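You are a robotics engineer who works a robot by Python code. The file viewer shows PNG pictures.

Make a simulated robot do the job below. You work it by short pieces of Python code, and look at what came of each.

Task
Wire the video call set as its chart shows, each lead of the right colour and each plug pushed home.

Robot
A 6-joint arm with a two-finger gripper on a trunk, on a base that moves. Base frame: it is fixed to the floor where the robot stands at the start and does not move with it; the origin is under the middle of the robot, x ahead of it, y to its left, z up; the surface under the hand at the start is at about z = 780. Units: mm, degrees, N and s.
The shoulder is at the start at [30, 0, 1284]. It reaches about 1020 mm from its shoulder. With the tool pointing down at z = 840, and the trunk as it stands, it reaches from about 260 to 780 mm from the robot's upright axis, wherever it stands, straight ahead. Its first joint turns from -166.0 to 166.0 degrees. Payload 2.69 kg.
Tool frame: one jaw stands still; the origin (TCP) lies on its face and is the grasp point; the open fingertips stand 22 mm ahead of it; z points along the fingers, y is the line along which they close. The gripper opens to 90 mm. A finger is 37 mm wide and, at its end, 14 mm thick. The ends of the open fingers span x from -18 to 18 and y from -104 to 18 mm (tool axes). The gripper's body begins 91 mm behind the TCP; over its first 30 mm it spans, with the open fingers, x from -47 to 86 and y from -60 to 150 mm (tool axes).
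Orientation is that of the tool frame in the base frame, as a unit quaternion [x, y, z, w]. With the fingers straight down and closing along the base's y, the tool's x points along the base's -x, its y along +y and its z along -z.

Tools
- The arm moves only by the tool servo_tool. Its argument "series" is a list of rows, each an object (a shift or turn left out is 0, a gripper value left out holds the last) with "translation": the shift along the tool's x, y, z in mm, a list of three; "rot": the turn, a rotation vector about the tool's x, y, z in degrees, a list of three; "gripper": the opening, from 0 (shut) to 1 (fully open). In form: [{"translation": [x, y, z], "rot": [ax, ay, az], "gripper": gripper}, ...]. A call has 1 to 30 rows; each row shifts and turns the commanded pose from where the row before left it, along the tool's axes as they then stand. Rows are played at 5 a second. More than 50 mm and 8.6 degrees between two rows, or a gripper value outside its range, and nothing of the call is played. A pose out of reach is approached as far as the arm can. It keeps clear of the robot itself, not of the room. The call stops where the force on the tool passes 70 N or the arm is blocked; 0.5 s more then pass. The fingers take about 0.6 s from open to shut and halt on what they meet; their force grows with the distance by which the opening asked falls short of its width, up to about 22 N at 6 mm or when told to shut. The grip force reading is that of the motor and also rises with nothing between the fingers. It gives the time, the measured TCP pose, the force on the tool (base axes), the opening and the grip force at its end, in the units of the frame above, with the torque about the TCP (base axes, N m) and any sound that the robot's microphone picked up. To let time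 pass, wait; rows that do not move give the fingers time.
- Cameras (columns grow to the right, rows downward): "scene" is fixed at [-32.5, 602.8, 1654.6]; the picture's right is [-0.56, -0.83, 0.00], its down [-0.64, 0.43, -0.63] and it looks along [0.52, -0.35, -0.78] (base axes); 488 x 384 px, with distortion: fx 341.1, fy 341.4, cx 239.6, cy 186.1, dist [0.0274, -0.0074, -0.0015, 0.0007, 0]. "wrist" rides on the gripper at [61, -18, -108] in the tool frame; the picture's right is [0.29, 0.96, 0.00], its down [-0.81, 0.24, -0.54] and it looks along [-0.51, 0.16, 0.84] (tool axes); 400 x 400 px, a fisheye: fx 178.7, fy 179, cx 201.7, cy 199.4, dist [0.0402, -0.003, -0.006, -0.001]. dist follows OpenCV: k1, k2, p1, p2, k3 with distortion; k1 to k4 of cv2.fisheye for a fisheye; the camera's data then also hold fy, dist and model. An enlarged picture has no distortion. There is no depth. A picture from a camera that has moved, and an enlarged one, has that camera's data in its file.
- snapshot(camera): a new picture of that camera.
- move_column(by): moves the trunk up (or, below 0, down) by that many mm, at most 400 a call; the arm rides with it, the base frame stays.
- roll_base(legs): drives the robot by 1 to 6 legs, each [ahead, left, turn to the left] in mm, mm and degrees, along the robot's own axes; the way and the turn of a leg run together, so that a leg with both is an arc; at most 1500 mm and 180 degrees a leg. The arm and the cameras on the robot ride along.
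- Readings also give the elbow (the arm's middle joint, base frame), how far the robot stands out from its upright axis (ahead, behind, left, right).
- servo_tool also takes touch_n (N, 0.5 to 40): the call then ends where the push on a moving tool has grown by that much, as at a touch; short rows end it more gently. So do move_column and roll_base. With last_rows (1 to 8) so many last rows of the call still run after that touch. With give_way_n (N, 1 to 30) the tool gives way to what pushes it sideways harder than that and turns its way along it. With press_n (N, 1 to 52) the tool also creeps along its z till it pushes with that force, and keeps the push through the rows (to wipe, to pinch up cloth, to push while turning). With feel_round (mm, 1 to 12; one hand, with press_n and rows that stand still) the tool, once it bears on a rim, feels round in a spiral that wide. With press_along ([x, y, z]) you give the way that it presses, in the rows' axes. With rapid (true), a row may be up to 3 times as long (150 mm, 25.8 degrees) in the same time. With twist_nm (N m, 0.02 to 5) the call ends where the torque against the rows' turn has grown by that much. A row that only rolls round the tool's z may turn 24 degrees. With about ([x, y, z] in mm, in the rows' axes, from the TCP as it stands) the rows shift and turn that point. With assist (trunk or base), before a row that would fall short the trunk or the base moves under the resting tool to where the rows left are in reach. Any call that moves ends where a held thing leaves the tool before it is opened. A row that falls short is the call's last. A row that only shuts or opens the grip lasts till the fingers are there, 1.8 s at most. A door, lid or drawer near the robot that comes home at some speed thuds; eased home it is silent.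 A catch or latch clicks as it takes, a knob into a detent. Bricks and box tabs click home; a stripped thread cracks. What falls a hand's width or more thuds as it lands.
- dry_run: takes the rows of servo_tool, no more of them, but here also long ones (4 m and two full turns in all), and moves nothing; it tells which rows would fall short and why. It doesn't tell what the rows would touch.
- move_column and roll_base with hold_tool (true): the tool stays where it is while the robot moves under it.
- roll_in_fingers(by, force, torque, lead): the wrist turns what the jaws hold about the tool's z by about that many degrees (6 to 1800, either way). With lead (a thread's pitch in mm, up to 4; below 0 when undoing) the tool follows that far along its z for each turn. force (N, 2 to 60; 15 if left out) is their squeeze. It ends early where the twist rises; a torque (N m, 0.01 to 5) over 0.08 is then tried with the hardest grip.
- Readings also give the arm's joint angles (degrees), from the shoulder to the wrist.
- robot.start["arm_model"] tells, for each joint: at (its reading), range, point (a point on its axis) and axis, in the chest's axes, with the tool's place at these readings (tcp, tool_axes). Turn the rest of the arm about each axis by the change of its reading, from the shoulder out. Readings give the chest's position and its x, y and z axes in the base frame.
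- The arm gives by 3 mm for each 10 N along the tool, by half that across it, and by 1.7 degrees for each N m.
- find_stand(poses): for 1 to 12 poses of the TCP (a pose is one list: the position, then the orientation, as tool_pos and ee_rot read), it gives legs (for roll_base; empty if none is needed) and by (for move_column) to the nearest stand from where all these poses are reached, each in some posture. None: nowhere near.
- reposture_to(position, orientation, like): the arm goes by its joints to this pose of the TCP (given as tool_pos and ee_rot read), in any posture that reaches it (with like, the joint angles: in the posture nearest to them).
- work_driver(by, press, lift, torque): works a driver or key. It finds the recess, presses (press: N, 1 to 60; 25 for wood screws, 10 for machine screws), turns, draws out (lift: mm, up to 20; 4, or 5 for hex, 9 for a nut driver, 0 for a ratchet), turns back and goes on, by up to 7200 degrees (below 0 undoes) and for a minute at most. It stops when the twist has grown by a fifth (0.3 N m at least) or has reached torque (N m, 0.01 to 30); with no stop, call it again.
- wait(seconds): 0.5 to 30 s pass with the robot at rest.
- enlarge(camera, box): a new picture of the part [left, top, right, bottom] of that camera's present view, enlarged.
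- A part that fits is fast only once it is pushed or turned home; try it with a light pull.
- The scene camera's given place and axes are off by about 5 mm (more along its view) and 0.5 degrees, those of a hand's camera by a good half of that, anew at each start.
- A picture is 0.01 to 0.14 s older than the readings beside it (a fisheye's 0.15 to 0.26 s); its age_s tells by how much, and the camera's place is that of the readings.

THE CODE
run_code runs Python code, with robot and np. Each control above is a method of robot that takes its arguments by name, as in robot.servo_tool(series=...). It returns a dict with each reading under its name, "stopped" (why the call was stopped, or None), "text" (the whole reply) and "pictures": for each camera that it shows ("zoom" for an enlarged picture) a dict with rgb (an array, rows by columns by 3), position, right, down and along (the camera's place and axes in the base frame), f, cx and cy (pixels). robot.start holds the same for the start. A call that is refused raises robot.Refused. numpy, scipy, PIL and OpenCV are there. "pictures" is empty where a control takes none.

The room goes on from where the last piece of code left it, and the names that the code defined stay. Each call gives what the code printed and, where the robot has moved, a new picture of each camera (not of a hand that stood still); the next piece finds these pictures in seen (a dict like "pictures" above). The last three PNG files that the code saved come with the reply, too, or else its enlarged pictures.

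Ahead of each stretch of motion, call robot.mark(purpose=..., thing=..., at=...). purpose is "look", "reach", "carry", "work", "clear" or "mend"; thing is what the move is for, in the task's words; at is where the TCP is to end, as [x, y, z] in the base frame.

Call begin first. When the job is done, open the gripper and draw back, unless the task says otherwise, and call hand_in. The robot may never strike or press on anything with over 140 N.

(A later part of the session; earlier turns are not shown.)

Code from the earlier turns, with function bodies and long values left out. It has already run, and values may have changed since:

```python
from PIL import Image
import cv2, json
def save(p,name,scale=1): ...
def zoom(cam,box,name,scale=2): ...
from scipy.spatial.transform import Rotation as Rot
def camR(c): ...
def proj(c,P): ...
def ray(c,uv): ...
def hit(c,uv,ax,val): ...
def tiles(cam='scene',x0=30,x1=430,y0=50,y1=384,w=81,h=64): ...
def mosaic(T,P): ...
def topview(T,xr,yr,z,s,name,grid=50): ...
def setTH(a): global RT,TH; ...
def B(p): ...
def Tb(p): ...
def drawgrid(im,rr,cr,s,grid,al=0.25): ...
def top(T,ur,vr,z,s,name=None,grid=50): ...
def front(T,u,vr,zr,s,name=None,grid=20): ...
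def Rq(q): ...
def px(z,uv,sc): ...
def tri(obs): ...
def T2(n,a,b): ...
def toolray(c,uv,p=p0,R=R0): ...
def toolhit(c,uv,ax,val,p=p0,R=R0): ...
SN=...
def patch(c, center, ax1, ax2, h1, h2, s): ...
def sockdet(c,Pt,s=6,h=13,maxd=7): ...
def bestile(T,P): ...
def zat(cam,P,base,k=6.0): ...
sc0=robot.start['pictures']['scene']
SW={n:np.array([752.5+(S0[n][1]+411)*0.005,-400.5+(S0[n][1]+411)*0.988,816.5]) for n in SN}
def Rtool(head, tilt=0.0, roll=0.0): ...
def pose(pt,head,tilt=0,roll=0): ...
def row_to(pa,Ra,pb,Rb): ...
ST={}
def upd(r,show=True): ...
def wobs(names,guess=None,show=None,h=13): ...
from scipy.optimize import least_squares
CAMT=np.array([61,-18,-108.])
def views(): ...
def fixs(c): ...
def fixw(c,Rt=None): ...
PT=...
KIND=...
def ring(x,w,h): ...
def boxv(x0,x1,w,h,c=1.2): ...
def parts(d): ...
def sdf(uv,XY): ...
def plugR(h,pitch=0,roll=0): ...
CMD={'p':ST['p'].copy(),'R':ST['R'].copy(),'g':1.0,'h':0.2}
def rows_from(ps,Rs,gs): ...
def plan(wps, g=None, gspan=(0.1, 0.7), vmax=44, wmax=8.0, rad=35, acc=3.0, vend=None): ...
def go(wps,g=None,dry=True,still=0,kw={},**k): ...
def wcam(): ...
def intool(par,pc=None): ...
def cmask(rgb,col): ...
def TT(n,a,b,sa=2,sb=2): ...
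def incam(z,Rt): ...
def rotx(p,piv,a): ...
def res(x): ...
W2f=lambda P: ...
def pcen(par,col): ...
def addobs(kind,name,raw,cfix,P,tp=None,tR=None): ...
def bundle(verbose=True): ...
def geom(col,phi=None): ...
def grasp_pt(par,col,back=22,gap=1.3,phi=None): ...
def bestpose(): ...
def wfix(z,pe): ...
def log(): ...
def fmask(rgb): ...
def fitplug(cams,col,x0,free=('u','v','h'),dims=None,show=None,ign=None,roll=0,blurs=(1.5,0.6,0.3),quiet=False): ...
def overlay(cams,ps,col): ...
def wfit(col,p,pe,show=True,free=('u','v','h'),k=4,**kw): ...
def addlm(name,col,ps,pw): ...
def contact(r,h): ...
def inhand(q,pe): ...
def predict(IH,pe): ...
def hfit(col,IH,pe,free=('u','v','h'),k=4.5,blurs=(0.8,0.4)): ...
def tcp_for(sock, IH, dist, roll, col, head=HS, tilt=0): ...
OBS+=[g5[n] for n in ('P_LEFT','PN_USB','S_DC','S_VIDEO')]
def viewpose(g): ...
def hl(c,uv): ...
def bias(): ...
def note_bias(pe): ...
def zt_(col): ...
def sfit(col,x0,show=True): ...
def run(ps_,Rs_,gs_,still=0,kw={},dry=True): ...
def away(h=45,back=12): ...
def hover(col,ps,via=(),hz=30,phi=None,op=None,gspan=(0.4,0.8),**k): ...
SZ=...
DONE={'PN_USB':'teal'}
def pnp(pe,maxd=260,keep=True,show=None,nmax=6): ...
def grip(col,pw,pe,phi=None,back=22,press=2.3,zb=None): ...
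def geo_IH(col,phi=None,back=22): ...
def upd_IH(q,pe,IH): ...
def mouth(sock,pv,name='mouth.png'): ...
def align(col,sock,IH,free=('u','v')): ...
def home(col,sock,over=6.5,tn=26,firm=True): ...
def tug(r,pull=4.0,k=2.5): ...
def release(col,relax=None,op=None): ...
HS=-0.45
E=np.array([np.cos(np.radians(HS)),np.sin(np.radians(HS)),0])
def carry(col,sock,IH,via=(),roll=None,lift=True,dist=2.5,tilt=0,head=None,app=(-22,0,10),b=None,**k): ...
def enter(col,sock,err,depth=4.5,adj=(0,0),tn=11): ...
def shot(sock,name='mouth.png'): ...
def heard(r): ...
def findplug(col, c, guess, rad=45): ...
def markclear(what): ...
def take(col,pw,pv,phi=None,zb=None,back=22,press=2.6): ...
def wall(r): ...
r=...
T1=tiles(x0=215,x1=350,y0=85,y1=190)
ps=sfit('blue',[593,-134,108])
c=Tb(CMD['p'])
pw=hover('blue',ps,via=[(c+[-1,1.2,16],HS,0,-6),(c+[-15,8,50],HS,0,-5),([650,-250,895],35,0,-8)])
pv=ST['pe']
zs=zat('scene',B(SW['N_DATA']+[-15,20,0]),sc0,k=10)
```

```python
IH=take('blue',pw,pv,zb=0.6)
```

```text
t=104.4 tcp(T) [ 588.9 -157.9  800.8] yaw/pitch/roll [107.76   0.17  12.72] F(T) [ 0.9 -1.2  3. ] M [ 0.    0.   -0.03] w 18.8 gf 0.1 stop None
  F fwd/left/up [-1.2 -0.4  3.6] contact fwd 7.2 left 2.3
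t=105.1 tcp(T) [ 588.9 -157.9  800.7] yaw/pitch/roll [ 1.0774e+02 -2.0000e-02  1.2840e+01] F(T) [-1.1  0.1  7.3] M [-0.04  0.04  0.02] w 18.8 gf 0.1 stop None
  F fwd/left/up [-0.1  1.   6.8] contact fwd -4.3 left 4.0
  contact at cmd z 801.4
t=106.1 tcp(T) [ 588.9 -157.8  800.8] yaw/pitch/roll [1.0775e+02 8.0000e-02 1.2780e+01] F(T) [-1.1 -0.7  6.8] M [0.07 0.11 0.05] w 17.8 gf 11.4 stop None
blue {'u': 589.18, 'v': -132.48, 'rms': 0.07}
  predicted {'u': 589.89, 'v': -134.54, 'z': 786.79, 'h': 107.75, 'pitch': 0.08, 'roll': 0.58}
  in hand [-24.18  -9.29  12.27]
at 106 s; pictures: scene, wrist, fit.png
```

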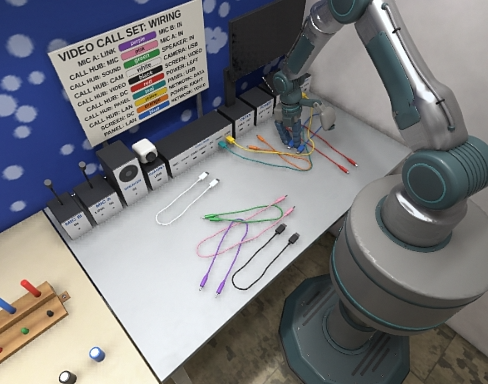

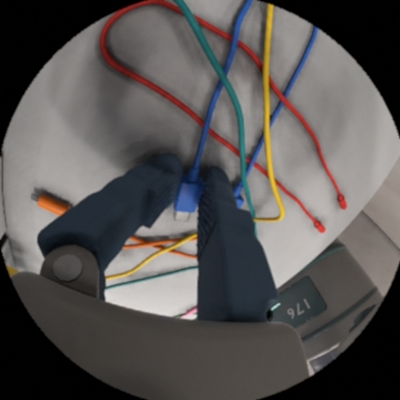

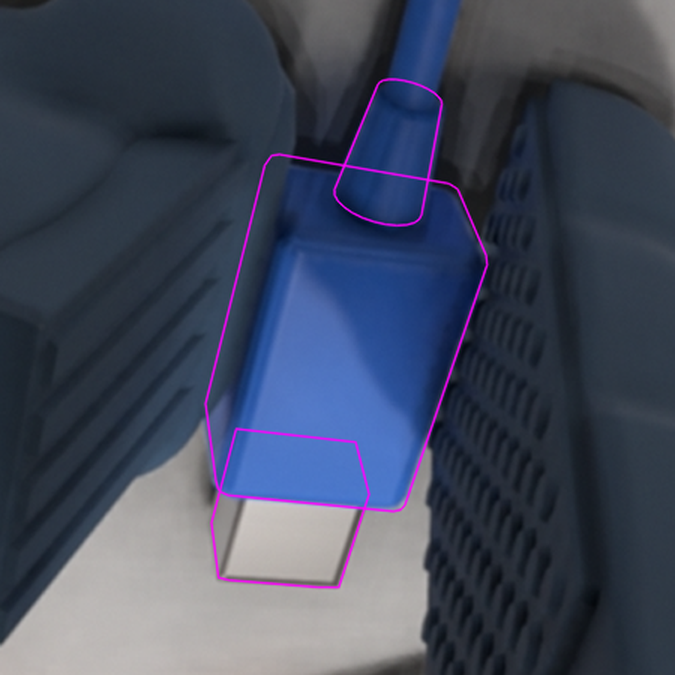

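```python
def topdet(sock,pe):
    raw=zat('wrist',B(SW[sock]+[-2,0,0]),ST['w'],k=8); c=wfix(raw,pe); s=15; hw,hh=13,10
    im,P=patch(c,B(SW[sock]),B([0,-1,0]),[0,0,1.],hw,hh,s); g=cv2.GaussianBlur(im.astype(np.float32).mean(2),(0,0),1.2)
    w,h=SZ[sock]; bg=np.percentile(g[:int(3*s),int(6*s):int(20*s)],60)
    m=((g<0.72*bg)&~fmask(im)).astype(np.uint8); m=cv2.morphologyEx(m,cv2.MORPH_OPEN,np.ones((7,7),np.uint8))
    n,lab,st,ce=cv2.connectedComponentsWithStats(m); best=None
    for i in range(1,n):
        x,y,ww,hh_,a=st[i]; cap=(lab==i)[y:y+int((2.0 if w>8 else h*0.5)*s)]
        xs=np.nonzero(cap.any(0))[0]; wc=(xs.max()-xs.min()+1)/s
        if y==0 or abs(wc-w)>1.3: continue
        xc=(xs.max()+xs.min())/2; cols=range(int(xc-(3 if w>8 else 0.4)*s),int(xc+(3 if w>8 else 0.4)*s))
        yt=np.median([np.nonzero(lab[:,j]==i)[0].min() for j in cols])-0.5
        dv=hw-xc/s; dz=hh-yt/s-h/2
        if np.hypot(dv,dz)<4.5 and (best is None or np.hypot(dv,dz)<np.hypot(*best)): best=(dv,dz)
    if best is None: print('  target socket not found'); return None
    d=B(SW[sock]+[0,best[0],best[1]])-c['position']; return (sock,d/np.linalg.norm(d))
def pnp(pe,maxd=300,keep=True,show=None,nmax=5,target=None):
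    w=wfix(ST['w'],pe); got=[]
    for n in sorted(SN,key=lambda n:np.linalg.norm(B(SW[n])-w['position'])):
        if n in DONE or n==target or np.linalg.norm(B(SW[n])-w['position'])>maxd or len(got)>=nmax: continue
        uv=proj(w,B(SW[n]))
        if np.hypot(uv[0]-200,uv[1]-200)>188 or uv[1]>322: continue
        raw=zat('wrist',B(SW[n]),ST['w']); c=wfix(raw,pe)
        Q,im,sz=sockdet(c,SW[n],h=14)
        if Q is None or abs(sz[0]-SZ[n][0])>0.9 or abs(sz[1]-SZ[n][1])>0.9: continue
        if (fmask(im)[(14-5)*6:(14+5)*6,(14-8)*6:(14+8)*6]).mean()>0.03: continue
        d=Q-c['position']; got.append((n,d/np.linalg.norm(d)))
        if keep: OBS.append(('wrist',n,np.array(raw['position']),ray(raw,proj(c,Q)),ST['p'].copy(),ST['R'].copy()))
    if target:
        t=topdet(target,pe)
        if t: got.append(t)
    if not got: print('  no sockets'); return pe
    o=w['position']
    def res(x):
        Rc=Rot.from_rotvec(x[3:],degrees=True).as_matrix(); out=[x[:3]/1.0,x[3:]/0.12]
        for n,d in got:
            e=B(SW[n])-o-x[:3]; out.append(np.cross(Rc@d,e)/(0.05 if n==target else np.hypot(0.15,0.001*np.linalg.norm(e))))
        return np.concatenate(out)
    s=least_squares(res,np.zeros(6)); print('  pnp',[n for n,_ in got],'shift',Tb(s.x[:3]).round(2),'rot',Tb(s.x[3:]).round(2),'cost %.1f'%(2*s.cost))
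    arm=-ST['R']@(CAMT+[35,8,-12])
    return pe+s.x[:3]+np.cross(np.radians(s.x[3:]),arm)
def align(col,sock,IH,free=('u','v')):
    pe=bestpose(); note_bias(pe); pv=pnp(pe,target=sock); ST['pv']=pv
    q=hfit(col,IH,pv,free=free)
    nose=np.array([q['u'],q['v'],q['z']])+Tb(plugR(q['h'],q['pitch'],q['roll'])@np.array([PT[KIND[col]]['tl'],0,0]))
    err=SW[sock]-nose; print('  socket - nose',err.round(2))
    Image.fromarray(np.hstack([q['im'],mouth(sock,pv)])).resize((1350,675),Image.LANCZOS).save('align.png'); return err,q
robot.mark(purpose='carry',thing='blue lead, first plug: rest it in PANEL: LAN to square the grip',at=[float(x) for x in B(tcp_for('PN_LAN',IH,-8,-12.5,'blue'))])
r=carry('blue','PN_LAN',IH,via=[([600,-180,858],85,0,-12.5),([668,-280,862],15,0,-12.5)],b=(2.4,0.5,1.2),dist=3,app=(-18,0,12)); wall(r)
err,q=align('blue','PN_LAN',IH)
```

```text
t=110.1 tcp(T) [ 712.  -284.7  832.5] yaw/pitch/roll [-0.57 -0.07 12.31] F(T) [-0.   1.1  0.5] M [ 0.01 -0.   -0.04] w 17.8 gf 11.9 stop None
  rightmost v -400, room to wall 57
  bias [ 2.  -0.5 -0.4] mean [ 2.6 -0.2  0.9]
  pnp ['N_VOICE', 'P_RIGHT', 'P_LEFT', 'S_DC', 'PN_LAN'] shift [-0.72 -0.09 -0.57] rot [-0.05  0.04 -0.09] cost 3.1
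blue {'u': 735.78, 'v': -292.16, 'rms': 0.08}
  predicted {'u': 736.11, 'v': -291.94, 'z': 817.01, 'h': -0.57, 'pitch': -0.07, 'roll': 0.11}
  socket - nose [ 3.71 -0.36 -1.02]
at 111 s; pictures: scene, wrist, align.png
```

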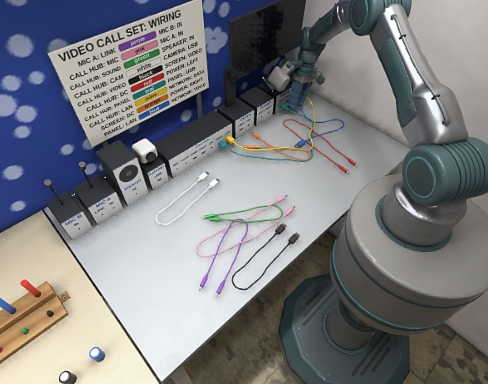

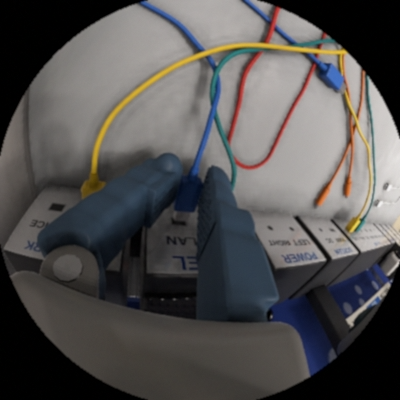

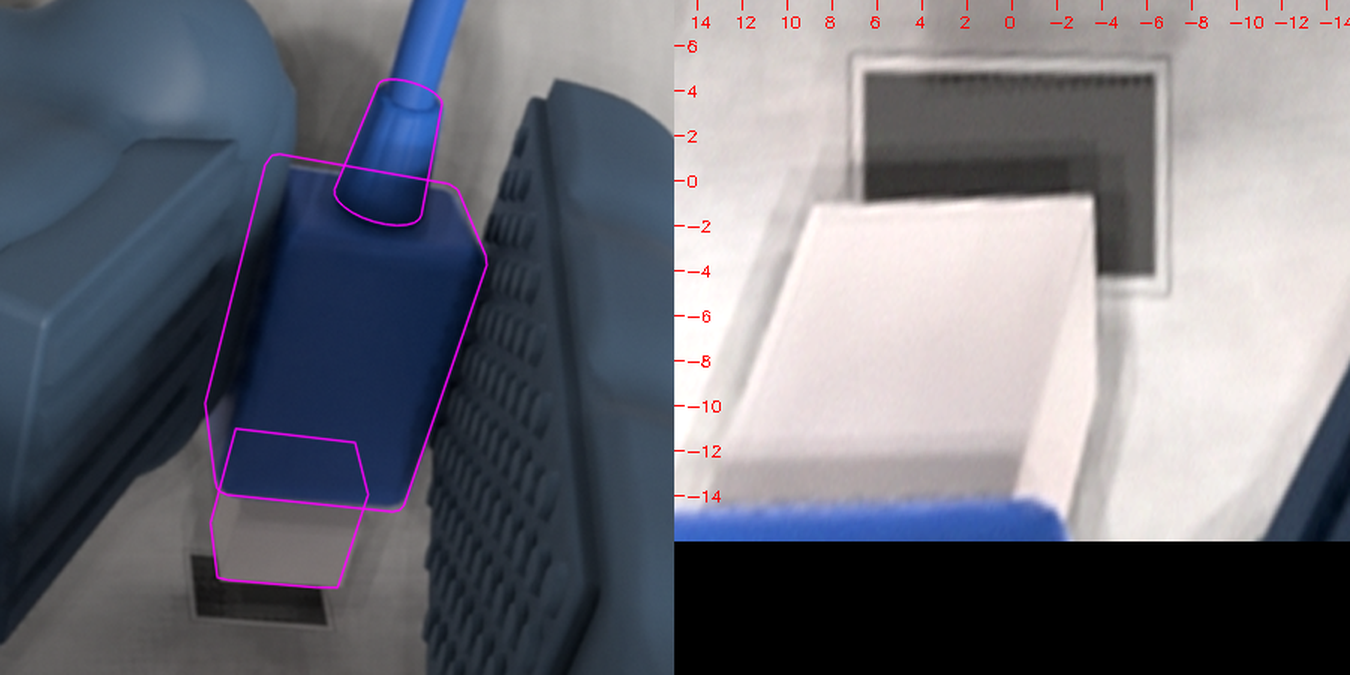

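```python
r=enter('blue','PN_LAN',np.array([3.7,-0.7,-0.85]),depth=9.5,tn=10)
shot('PN_LAN')
```

```text
t=112.5 tcp(T) [ 723.8 -286.3  830.2] yaw/pitch/roll [-0.43  0.12 12.56] F(T) [-5.6  3.6  1. ] M [0.08 0.01 0.05] w 17.8 gf 12.2 stop None
  F [-6.   3.5  0.7]
  cmd [ 728.  -286.2  830.3] read [ 723.8 -286.3  830.2] cam [ 724.2 -286.6  828.9]
at 113 s; pictures: scene, wrist, mouth.png
```

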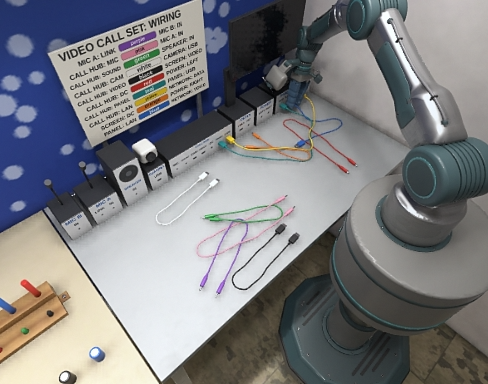

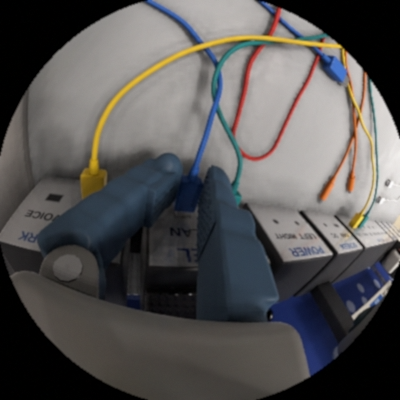

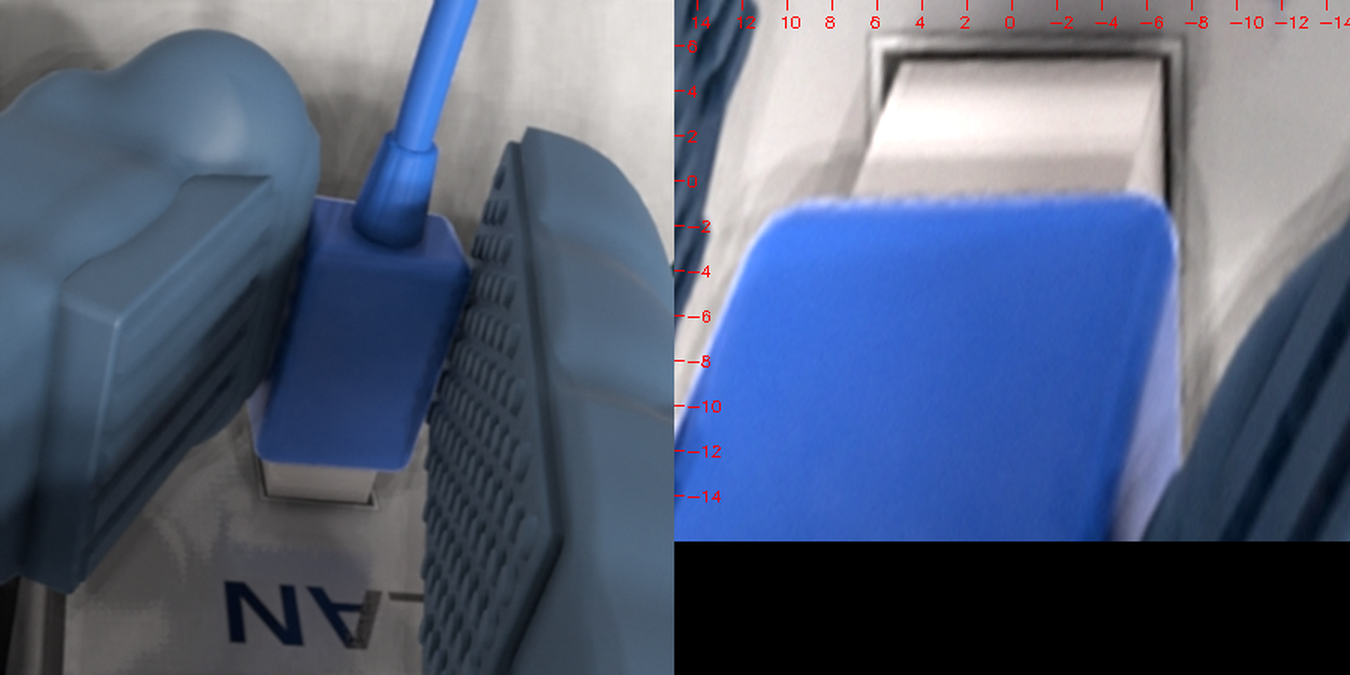

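```python
pv=pnp(bestpose(),keep=False); q_in=hfit('blue',IH,pv,free=('u','v'))
c=Tb(CMD['p'])-E*2.3+[0,1.2,0]
r=run([B(c)],[CMD['R']],[23/90],still=1,dry=False)
T_=c+[1.0,3.6,-6.8]
r=go([(c+[0.3,2.2,-2.5],HS,0,-6.5),(T_,HS,0,0)],still=2,rad=3,acc=2,wmax=5,dry=False)
pe=bestpose(); log(); pv=pnp(pe,keep=False)
raw=zat('wrist',pcen(q_in,'blue'),ST['w'],k=4.5); c_=wfix(raw,pv)
qq=fitplug([c_],'blue',[q_in['u'],q_in['v'],q_in['z'],q_in['h'],0],free=('u','v','h','pitch','roll'),ign=[fmask(c_['rgb'])],blurs=(0.8,0.4),show=True)
print(q_in['z'],Tb(pv))
Image.fromarray(np.hstack([qq['im'],mouth('PN_LAN',pv)])).resize((1350,675),Image.LANCZOS).save('align.png')
zs=zat('scene',B(SW['PN_LAN']+[-30,0,0]),sc0,k=12); save(zs,'s.png',2)
```

```text
pnp ['PN_LAN', 'N_VOICE', 'P_RIGHT', 'P_LEFT', 'S_DC'] shift [-1.61  2.17 -0.22] rot [-0.21  0.05 -0.31] cost 149.3
blue {'u': 746.07, 'v': -291.91, 'rms': 0.08}
  predicted {'u': 746.57, 'v': -291.8, 'z': 815.05, 'h': -0.43, 'pitch': 0.12, 'roll': 0.36}
t=113.5 tcp(T) [ 724.  -286.6  830.5] yaw/pitch/roll [-0.31  0.12 12.45] F(T) [ 0.2  1.5 -0.8] M [ 0.02 -0.01  0.02] w 22.9 gf 0.1 stop None
t=115.0 tcp(T) [ 723.8 -282.   823.5] yaw/pitch/roll [-0.26  0.11  0.12] F(T) [-0.3  0.   0.4] M [ 0.02  0.01 -0.01] w 22.9 gf 0.0 stop None
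  cmd [ 726.7 -281.4  823.5] read [ 723.8 -282.   823.5] cam [ 723.7 -281.6  823. ]
  pnp ['N_VOICE', 'P_RIGHT', 'P_LEFT', 'S_DC', 'S_VIDEO'] shift [-0.46 -1.11  0.26] rot [ 0.    0.01 -0.05] cost 2.2
blue {'u': 747.65, 'v': -292.38, 'h': -2.76, 'pitch': -12.81, 'roll': 0.15, 'rms': 0.04}
815.0542925079537 [ 723.31568091 -282.96224878  823.50807925]
at 115 s; pictures: scene, wrist, align.png, s.png
```

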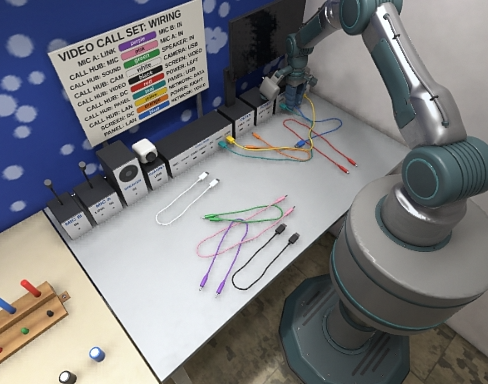

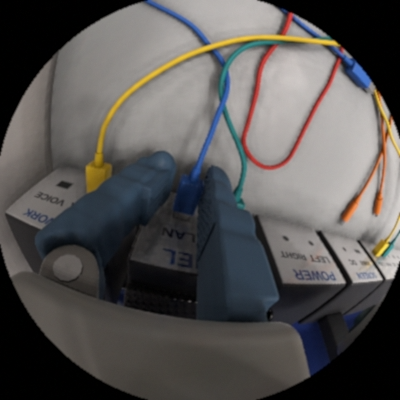

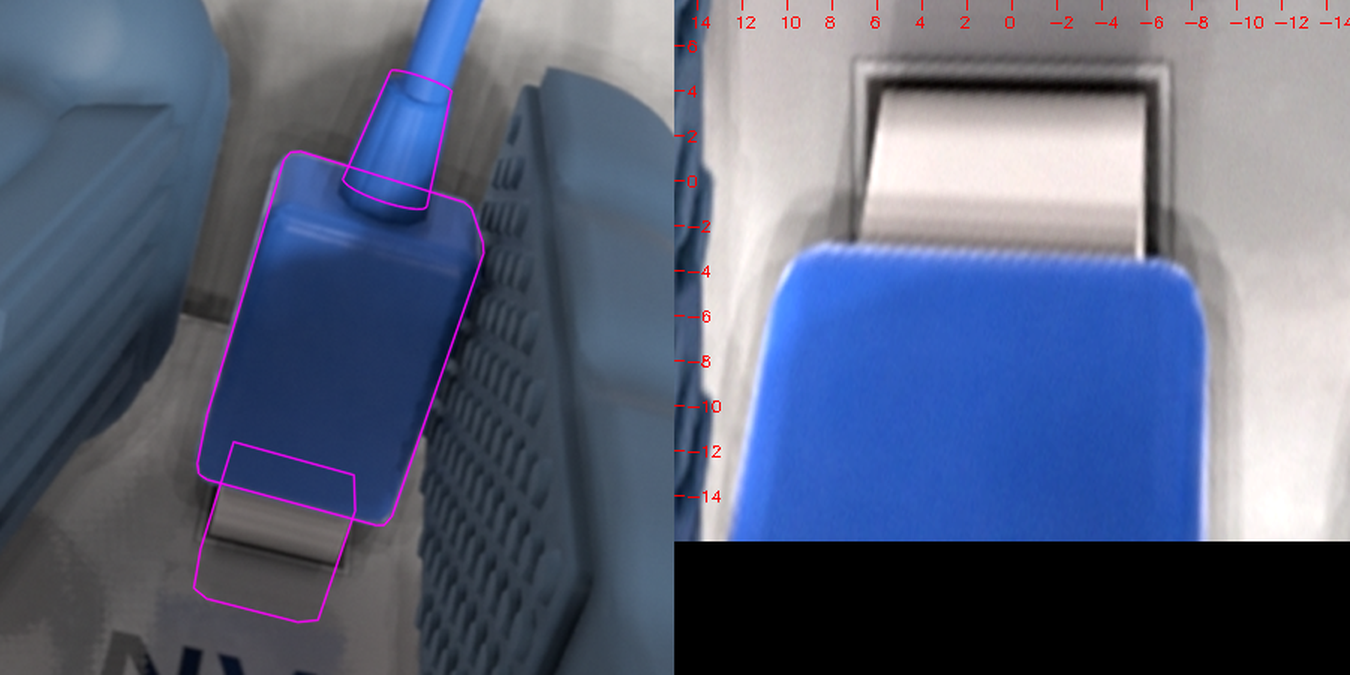

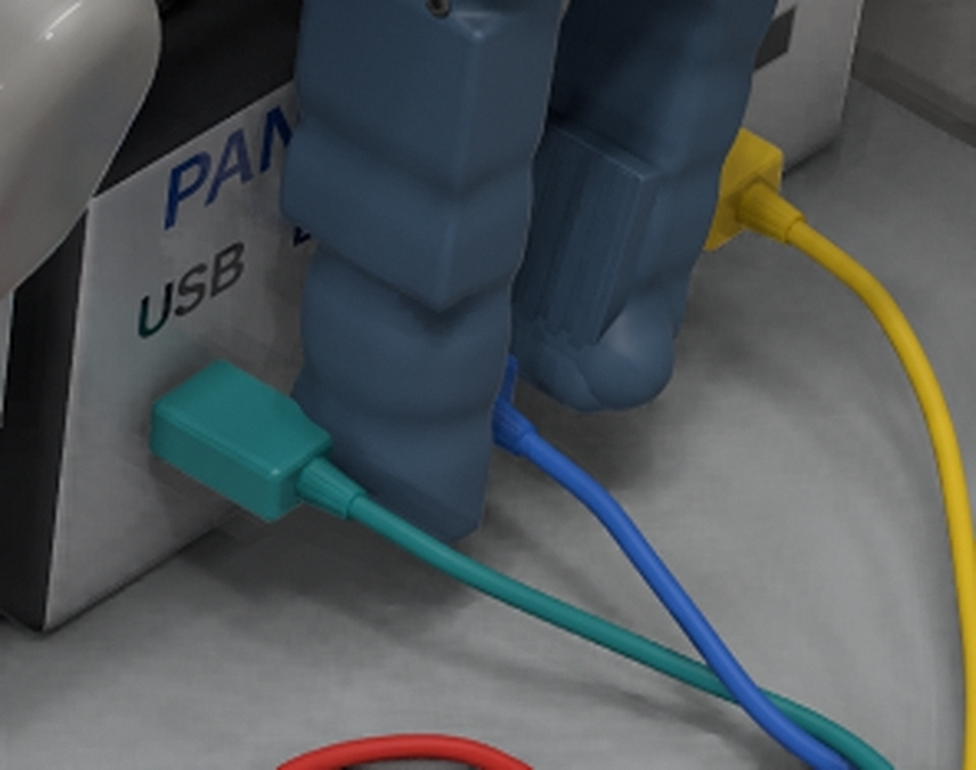

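```python
cen=proj(c_,pcen(qq,'blue')*0+B([qq['u'],qq['v'],qq['z']])+plugR(qq['h'],qq['pitch'],qq['roll'])@np.array([-13.85,0,0])); sc_=c_['f']/np.linalg.norm(B([qq['u']-13,qq['v'],qq['z']-3])-c_['position']); k=7.5/sc_
uvw=(np.array([428,88])/1.5-225)/k+cen
P,e=tri([(c_,uvw),(fixs(zs),px(0,(524,436),2))]); print(Tb(P).round(1),e, 'socket',SW['PN_LAN'].round(1))
d=SW['PN_LAN']-[0,0,0.3]-Tb(P); print('pitch',np.degrees(np.arctan2(d[2],d[0])),'len',np.linalg.norm(d))
# the same two-camera check on the seated teal plug, as a reference
pt=fitplug([fixs(zs)],'teal',[SW['PN_USB'][0]-0.5,SW['PN_USB'][1],SW['PN_USB'][2],HS],free=('u','v'),ign=[fmask(zs['rgb'])],blurs=(0.8,0.4)); print(SW['PN_USB'].round(1))
for z0 in (813.5,814.3,815):
    q_=fitplug([c_],'blue',[qq['u'],qq['v'],z0,qq['h'],qq['pitch']],free=('u','v','h','pitch'),ign=[fmask(c_['rgb'])],blurs=(0.6,0.3))
```

```text
[ 708.2 -290.6  815.8] [array([0.1, 2.2]), array([0.9, 0.6])] socket [ 752.5 -292.7  816. ]
pitch -0.1239677849884195 len 44.3239686629204
teal {'u': 752.67, 'v': -256.86, 'rms': 0.07}
[ 752.8 -255.7  816. ]
blue {'u': 748.25, 'v': -292.3, 'h': -2.46, 'pitch': -8.38, 'rms': 0.04}
blue {'u': 747.99, 'v': -292.34, 'h': -2.65, 'pitch': -11.0, 'rms': 0.04}
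blue {'u': 747.7, 'v': -292.37, 'h': -2.74, 'pitch': -12.83, 'rms': 0.05}
at 115 s; pictures: none, as the robot has not moved
```

```python
def wire(c,par,col,scale=3,ctr=None):
    d=PT[KIND[col]]; R=plugR(par['h'],par['pitch'],par['roll']); o=B([par['u'],par['v'],par['z']]); L,W,H=d['L'],d['W']/2-0.35,d['H']/2-0.35
    im=np.array(Image.fromarray(c['rgb']).resize((c['rgb'].shape[1]*scale,c['rgb'].shape[0]*scale),Image.LANCZOS)); im=np.clip(im*1.5,0,255).astype(np.uint8)
    def pl(P,cl=True):
        uv=(proj(c,np.array(P)@R.T+o)+0.5)*scale-0.5; cv2.polylines(im,[np.round(uv*16).astype(np.int32)],cl,(255,0,255),1,cv2.LINE_AA,4)
    if d['rnd']: pl(ring(0,d['W'],d['W'])); pl(ring(-L,d['W'],d['W'])); pl(ring(d['tl']-1,d['tw'],d['tw']))
    else:
        for x in (-0.35,-L+0.35): pl([(x,W,H),(x,-W,H),(x,-W,-H),(x,W,-H)])
        for y in (-W,W): pl([(-0.35,y,H),(-L+0.35,y,H)],False)
    pl(ring(-L,7.6,7.6)); pl(ring(-L-10,5.4,5.4))
    uv=(proj(c,o+R@np.array([-16,0,0])))*scale; x0,y0=int(uv[0])-250,int(uv[1])-380
    return np.pad(im,((400,400),(400,400),(0,0)))[y0+400:y0+1160,x0+400:x0+900]
ims=[]
for z0,pt_ in ((816,0),(815.4,-5),(814.3,-11)):
    q_=fitplug([c_],'blue',[qq['u'],qq['v'],z0,qq['h'],pt_],free=('u','v','h'),ign=[fmask(c_['rgb'])],blurs=(0.6,0.3)); ims.append(wire(c_,q_,'blue'))
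Image.fromarray(np.hstack(ims)).save('fit.png')
```

```text
blue {'u': 745.52, 'v': -292.33, 'h': -1.71, 'rms': 0.1}
blue {'u': 746.56, 'v': -292.37, 'h': -2.19, 'rms': 0.08}
blue {'u': 747.99, 'v': -292.34, 'h': -2.64, 'rms': 0.04}
at 115 s; pictures: fit.png
```

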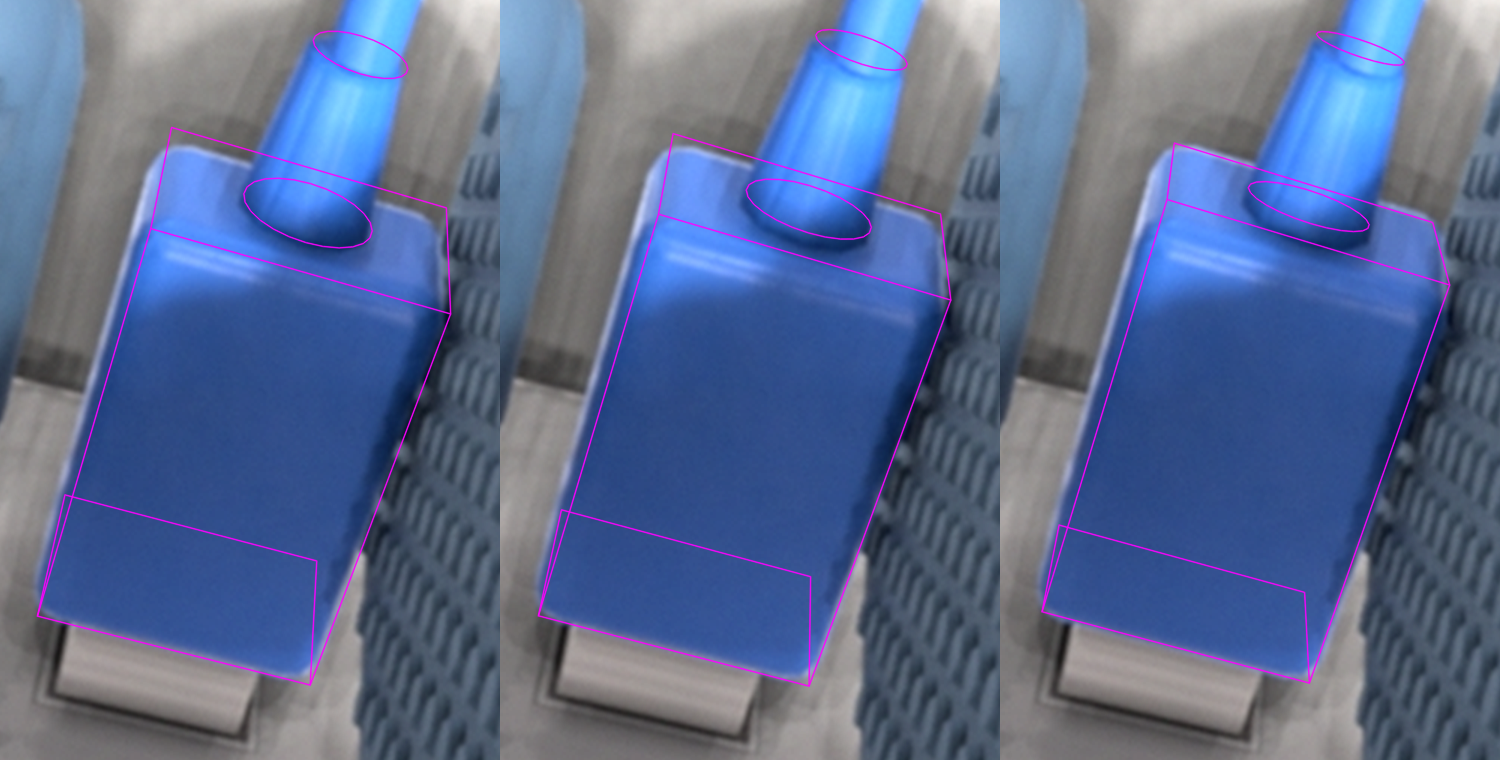

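```python
q_=fitplug([c_],'blue',[745.5,-292.3,816,-2,0],free=('u','v','h','L','W'),ign=[fmask(c_['rgb'])],blurs=(0.6,0.3))
PT['lan'].update(L=26.9,W=17.7); PT['usb']['L']=PT['hdmi']['L']=27.0; PT['dc']['L']=PT['jack']['L']=27.2
c=Tb(CMD['p'])+[0,-0.6,0]
r=run([B(c)]*3,[CMD['R']]*3,[19.3/90,None,12/90],still=2,dry=False); print(Tb(r['mean force']))
pv=pnp(bestpose(),keep=False)
IHs=(ST['R'].T@(B([q_['u'],SW['PN_LAN'][1],815.9])-pv),Rtool(0,0,0).T@plugR(0)); 
q=hfit('blue',IHs,pv,free=('u','v')); IH=upd_IH(q,pv,IHs); print(IH[0].round(2)); Image.fromarray(wire(q['c'],q,'blue')).save('fit.png')
```

```text
blue {'u': 745.27, 'v': -292.53, 'h': -1.89, 'L': 26.44, 'W': 17.17, 'rms': 0.03}
t=116.8 tcp(T) [ 723.  -283.5  825. ] yaw/pitch/roll [-0.37  0.11  0.01] F(T) [-1.4 -0.9  0.7] M [ 0.02  0.05 -0.04] w 16.9 gf 18.6 stop None
[-1.22106624 -0.7024224   0.05      ]
  pnp ['PN_LAN', 'N_VOICE', 'P_RIGHT', 'P_LEFT', 'S_DC'] shift [-1.09  1.44 -0.77] rot [-0.13  0.05 -0.12] cost 96.6
blue {'u': 744.65, 'v': -291.37, 'rms': 0.06}
  predicted {'u': 745.27, 'v': -292.65, 'z': 815.9, 'h': -0.37, 'pitch': 0.11, 'roll': 0.01}
[-22.32  -8.85   6.97]
at 117 s; pictures: scene, wrist, fit.png
```

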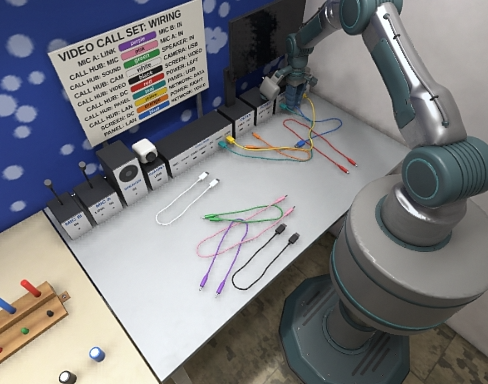

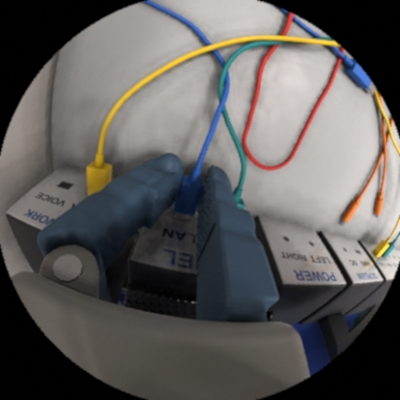

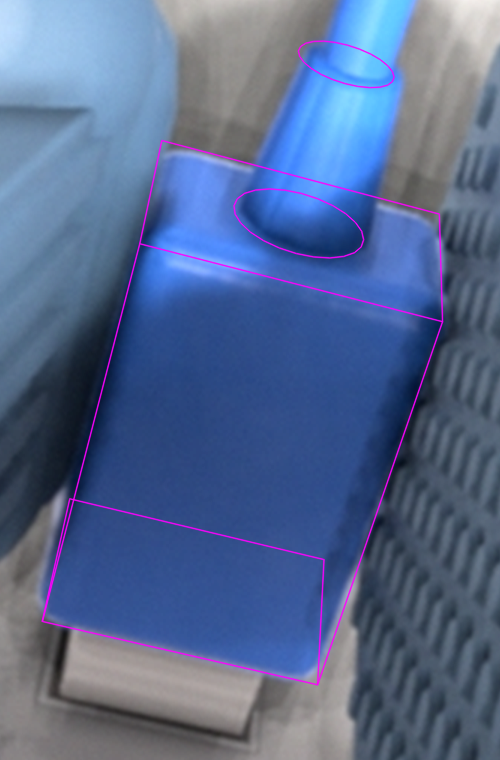

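```python
IH=(np.array([-22.6,-8.85,7.5]),IH[1])
robot.mark(purpose='carry',thing='blue lead, first plug to NETWORK: VOICE',at=[float(x) for x in B(tcp_for('N_VOICE',IH,-12,2.5,'blue'))])
c=Tb(CMD['p'])
r=run([B(c-E*s) for s in (2.5,6,10,14)],[CMD['R']]*4,[None]*4,kw=dict(touch_n=15),dry=False)
if not r['stopped']:
    c=Tb(CMD['p'])
    r=go([(c+[-16,0,6],HS,0,0.5),([684,-310,862],HS,0,2.5),([684,-380,858],HS,0,2.5)],rad=25,still=0); wall(r)
```

```text
t=118.1 tcp(T) [ 709.2 -282.2  824.6] yaw/pitch/roll [-0.37 -0.11 -0.12] F(T) [-0.5 -1.1 -0.2] M [-0.04 -0.   -0.03] w 16.9 gf 18.2 stop None
t=119.7 tcp(T) [ 681.3 -380.3  859.2] yaw/pitch/roll [-0.26  0.07 -2.52] F(T) [ 0.1 -0.3 -1. ] M [ 0.   -0.05  0.01] w 16.9 gf 18.6 stop None
  rightmost v -439, room to wall 18
at 120 s; pictures: scene, wrist
```

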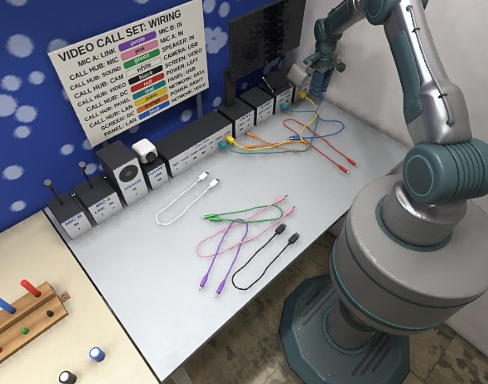

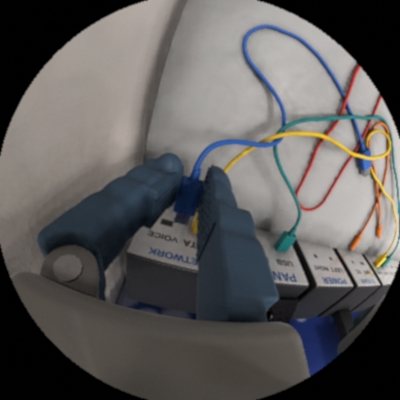

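```python
pre=tcp_for('N_VOICE',IH,3.5,3,'blue',head=HS)+np.array([2.3,0.4,0.3]); print(pre)
r=go([(pre+[-22,0,18],HS,0,3),(pre+[-8,0,0],HS,0,3),(pre,HS,0,3)],rad=12,still=2,vmax=12,acc=2); wall(r); print(Tb(r['mean force']))
err,q=align('blue','N_VOICE',IH,free=('u','v','h'))
```

```text
[ 714.69050417 -392.62170739  823.32479633]
t=121.4 tcp(T) [ 712.8 -393.6  824.3] yaw/pitch/roll [-0.27  0.24 -3.2 ] F(T) [ 0.   0.1 -0.5] M [-0.01 -0.01  0.01] w 16.9 gf 18.2 stop None
  rightmost v -451, room to wall 6
[ 0.11638761  0.95339075 -0.29      ]
  bias [ 1.6  1.  -0.6] mean [2.2 0.5 0.2]
  pnp ['PN_LAN', 'P_RIGHT', 'N_VOICE'] shift [-1.45  0.17 -0.5 ] rot [0.   0.06 0.04] cost 2.9
blue {'u': 734.19, 'v': -402.68, 'h': -1.02, 'rms': 0.05}
  predicted {'u': 734.09, 'v': -402.77, 'z': 816.27, 'h': -0.27, 'pitch': 0.24, 'roll': -3.2}
  socket - nose [ 4.23  0.35 -0.22]
at 121 s; pictures: scene, wrist, align.png
```

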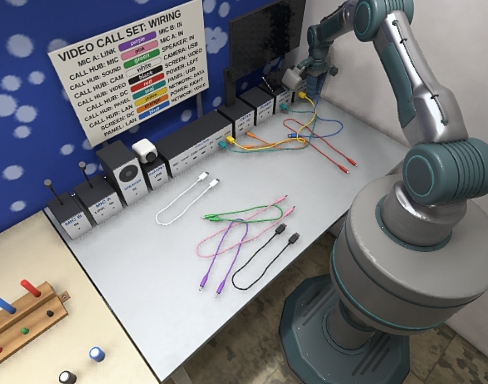

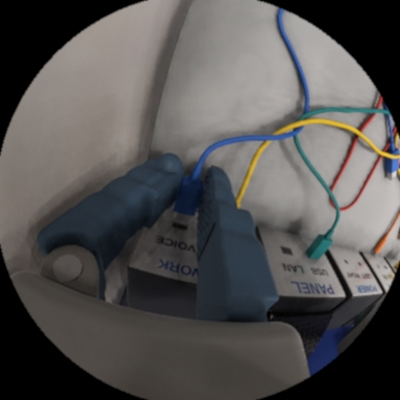

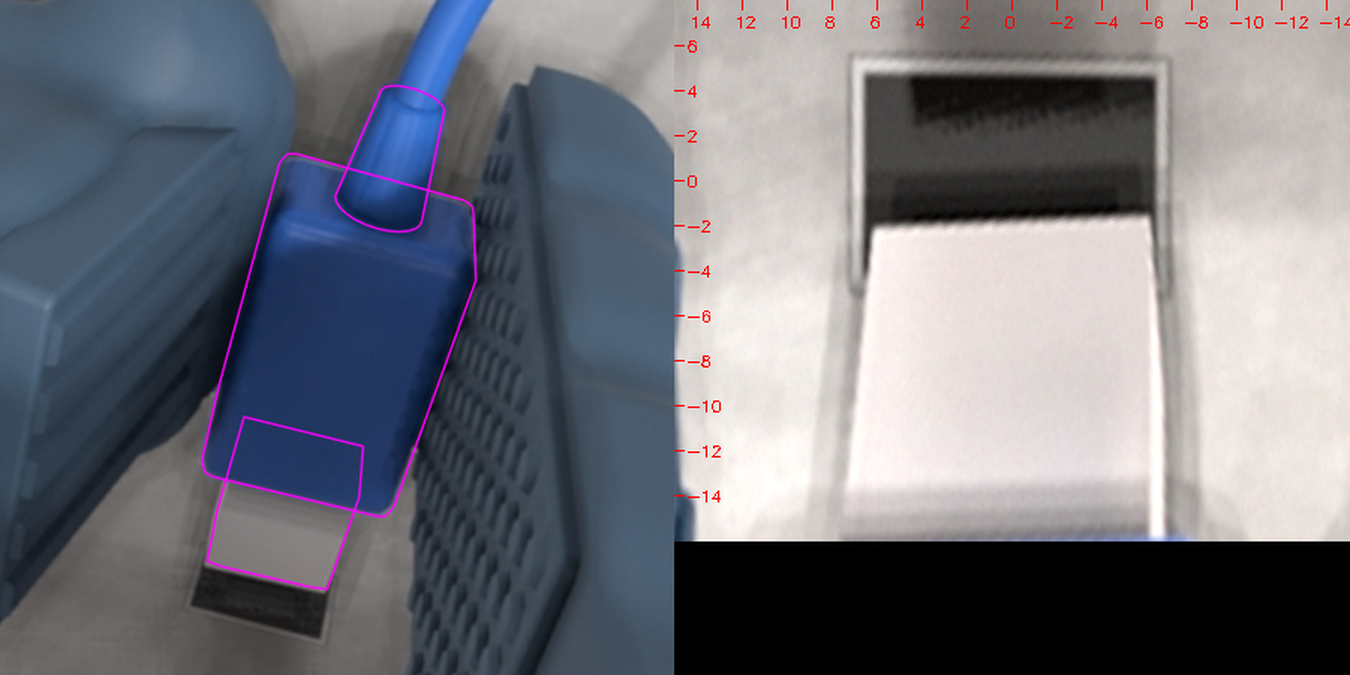

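```python
robot.mark(purpose='work',thing='push the blue plug home in NETWORK: VOICE',at=[float(x) for x in B(tcp_for('N_VOICE',IH,-12,3,'blue'))])
r=enter('blue','N_VOICE',np.array([4.2,0.3,-0.2]),depth=5.5)
shot('N_VOICE'); wall(r)
```

```text
t=123.0 tcp(T) [ 718.6 -392.9  823.9] yaw/pitch/roll [-0.5   0.44 -2.96] F(T) [-5.3  2.8  0.3] M [ 0.04  0.05 -0.05] w 16.9 gf 18.2 stop None
  F [-5.8  1.6  0.5]
  cmd [ 724.4 -392.4  823.1] read [ 718.6 -392.9  823.9] cam [ 720.5 -393.1  822.5]
  rightmost v -451, room to wall 6
at 123 s; pictures: scene, wrist, mouth.png
```

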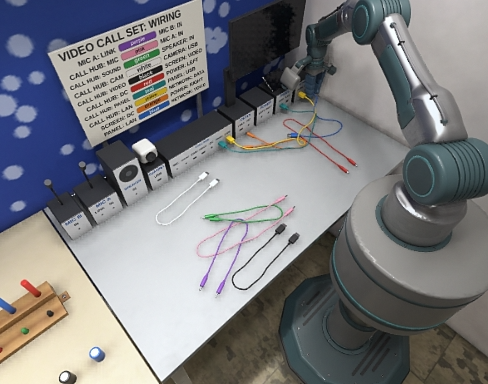

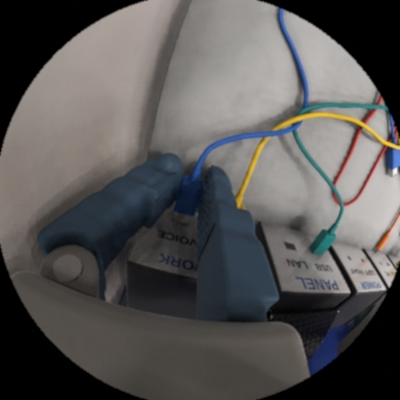

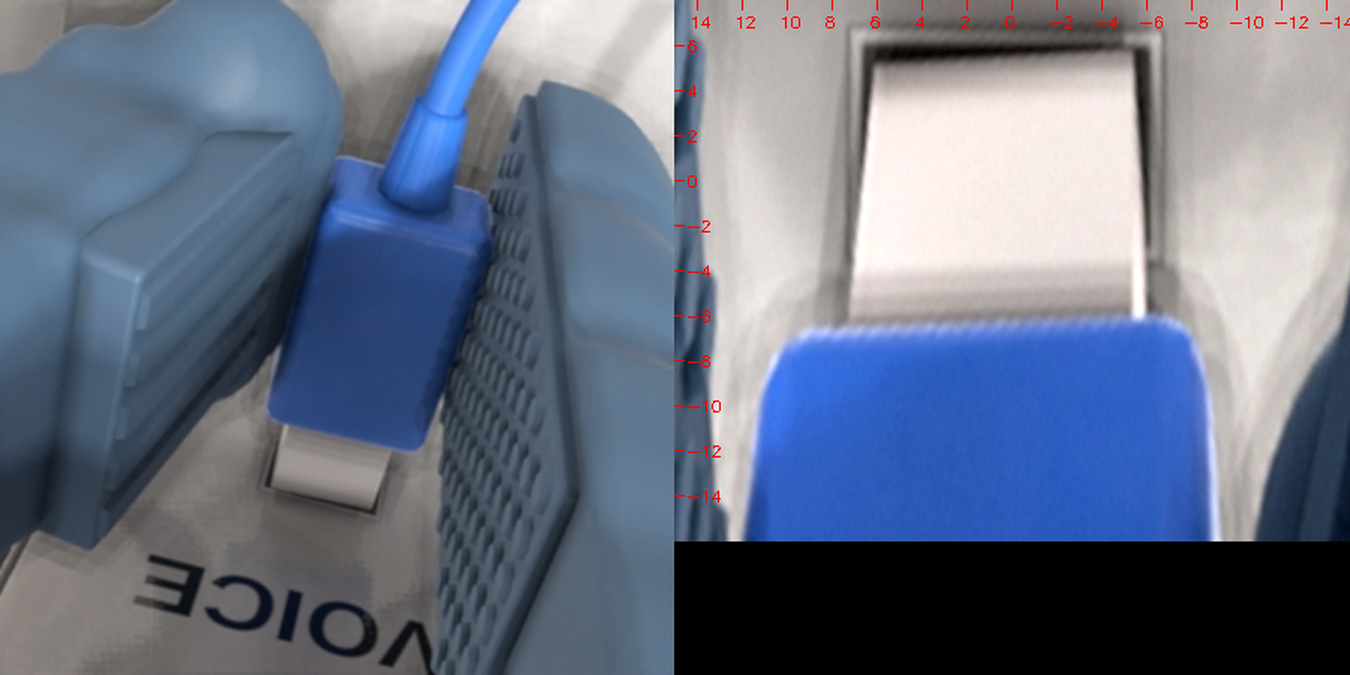

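```python
r=home('blue','N_VOICE',over=8.5,firm=False); wall(r)
if heard(r) and not r['stopped']: r=tug(r,k=2.35)
shot('N_VOICE')
T1=tiles(x0=215,x1=350,y0=85,y1=190); top([fixs(t) for t in T1],(350,770),(-460,80),784,2.6,'top.png',grid=50);
```

```text
t=125.2 tcp(T) [ 729.8 -392.8  823.9] yaw/pitch/roll [-0.62  0.77 -2.82] F(T) [-21.3   4.1   5.1] M [ 0.01  0.04 -0.08] w 16.9 gf 17.8 stop None heard: snap
  F [-20.6   4.3   4.2]
  rightmost v -451, room to wall 6
t=126.3 tcp(T) [ 729.6 -392.9  823.7] yaw/pitch/roll [-0.38  0.34 -3.08] F(T) [ 6.4 -0.1 -3.6] M [ 0.07  0.04 -0.02] w 16.9 gf 18.3 stop None
  pull [ 4.3 -0.2 -3. ] back 10.5
  cmd [ 729.9 -392.4  823.1] read [ 729.6 -392.9  823.7] cam [ 730.4 -392.7  821.6]
at 126 s; pictures: scene, wrist, mouth.png, top.png
```

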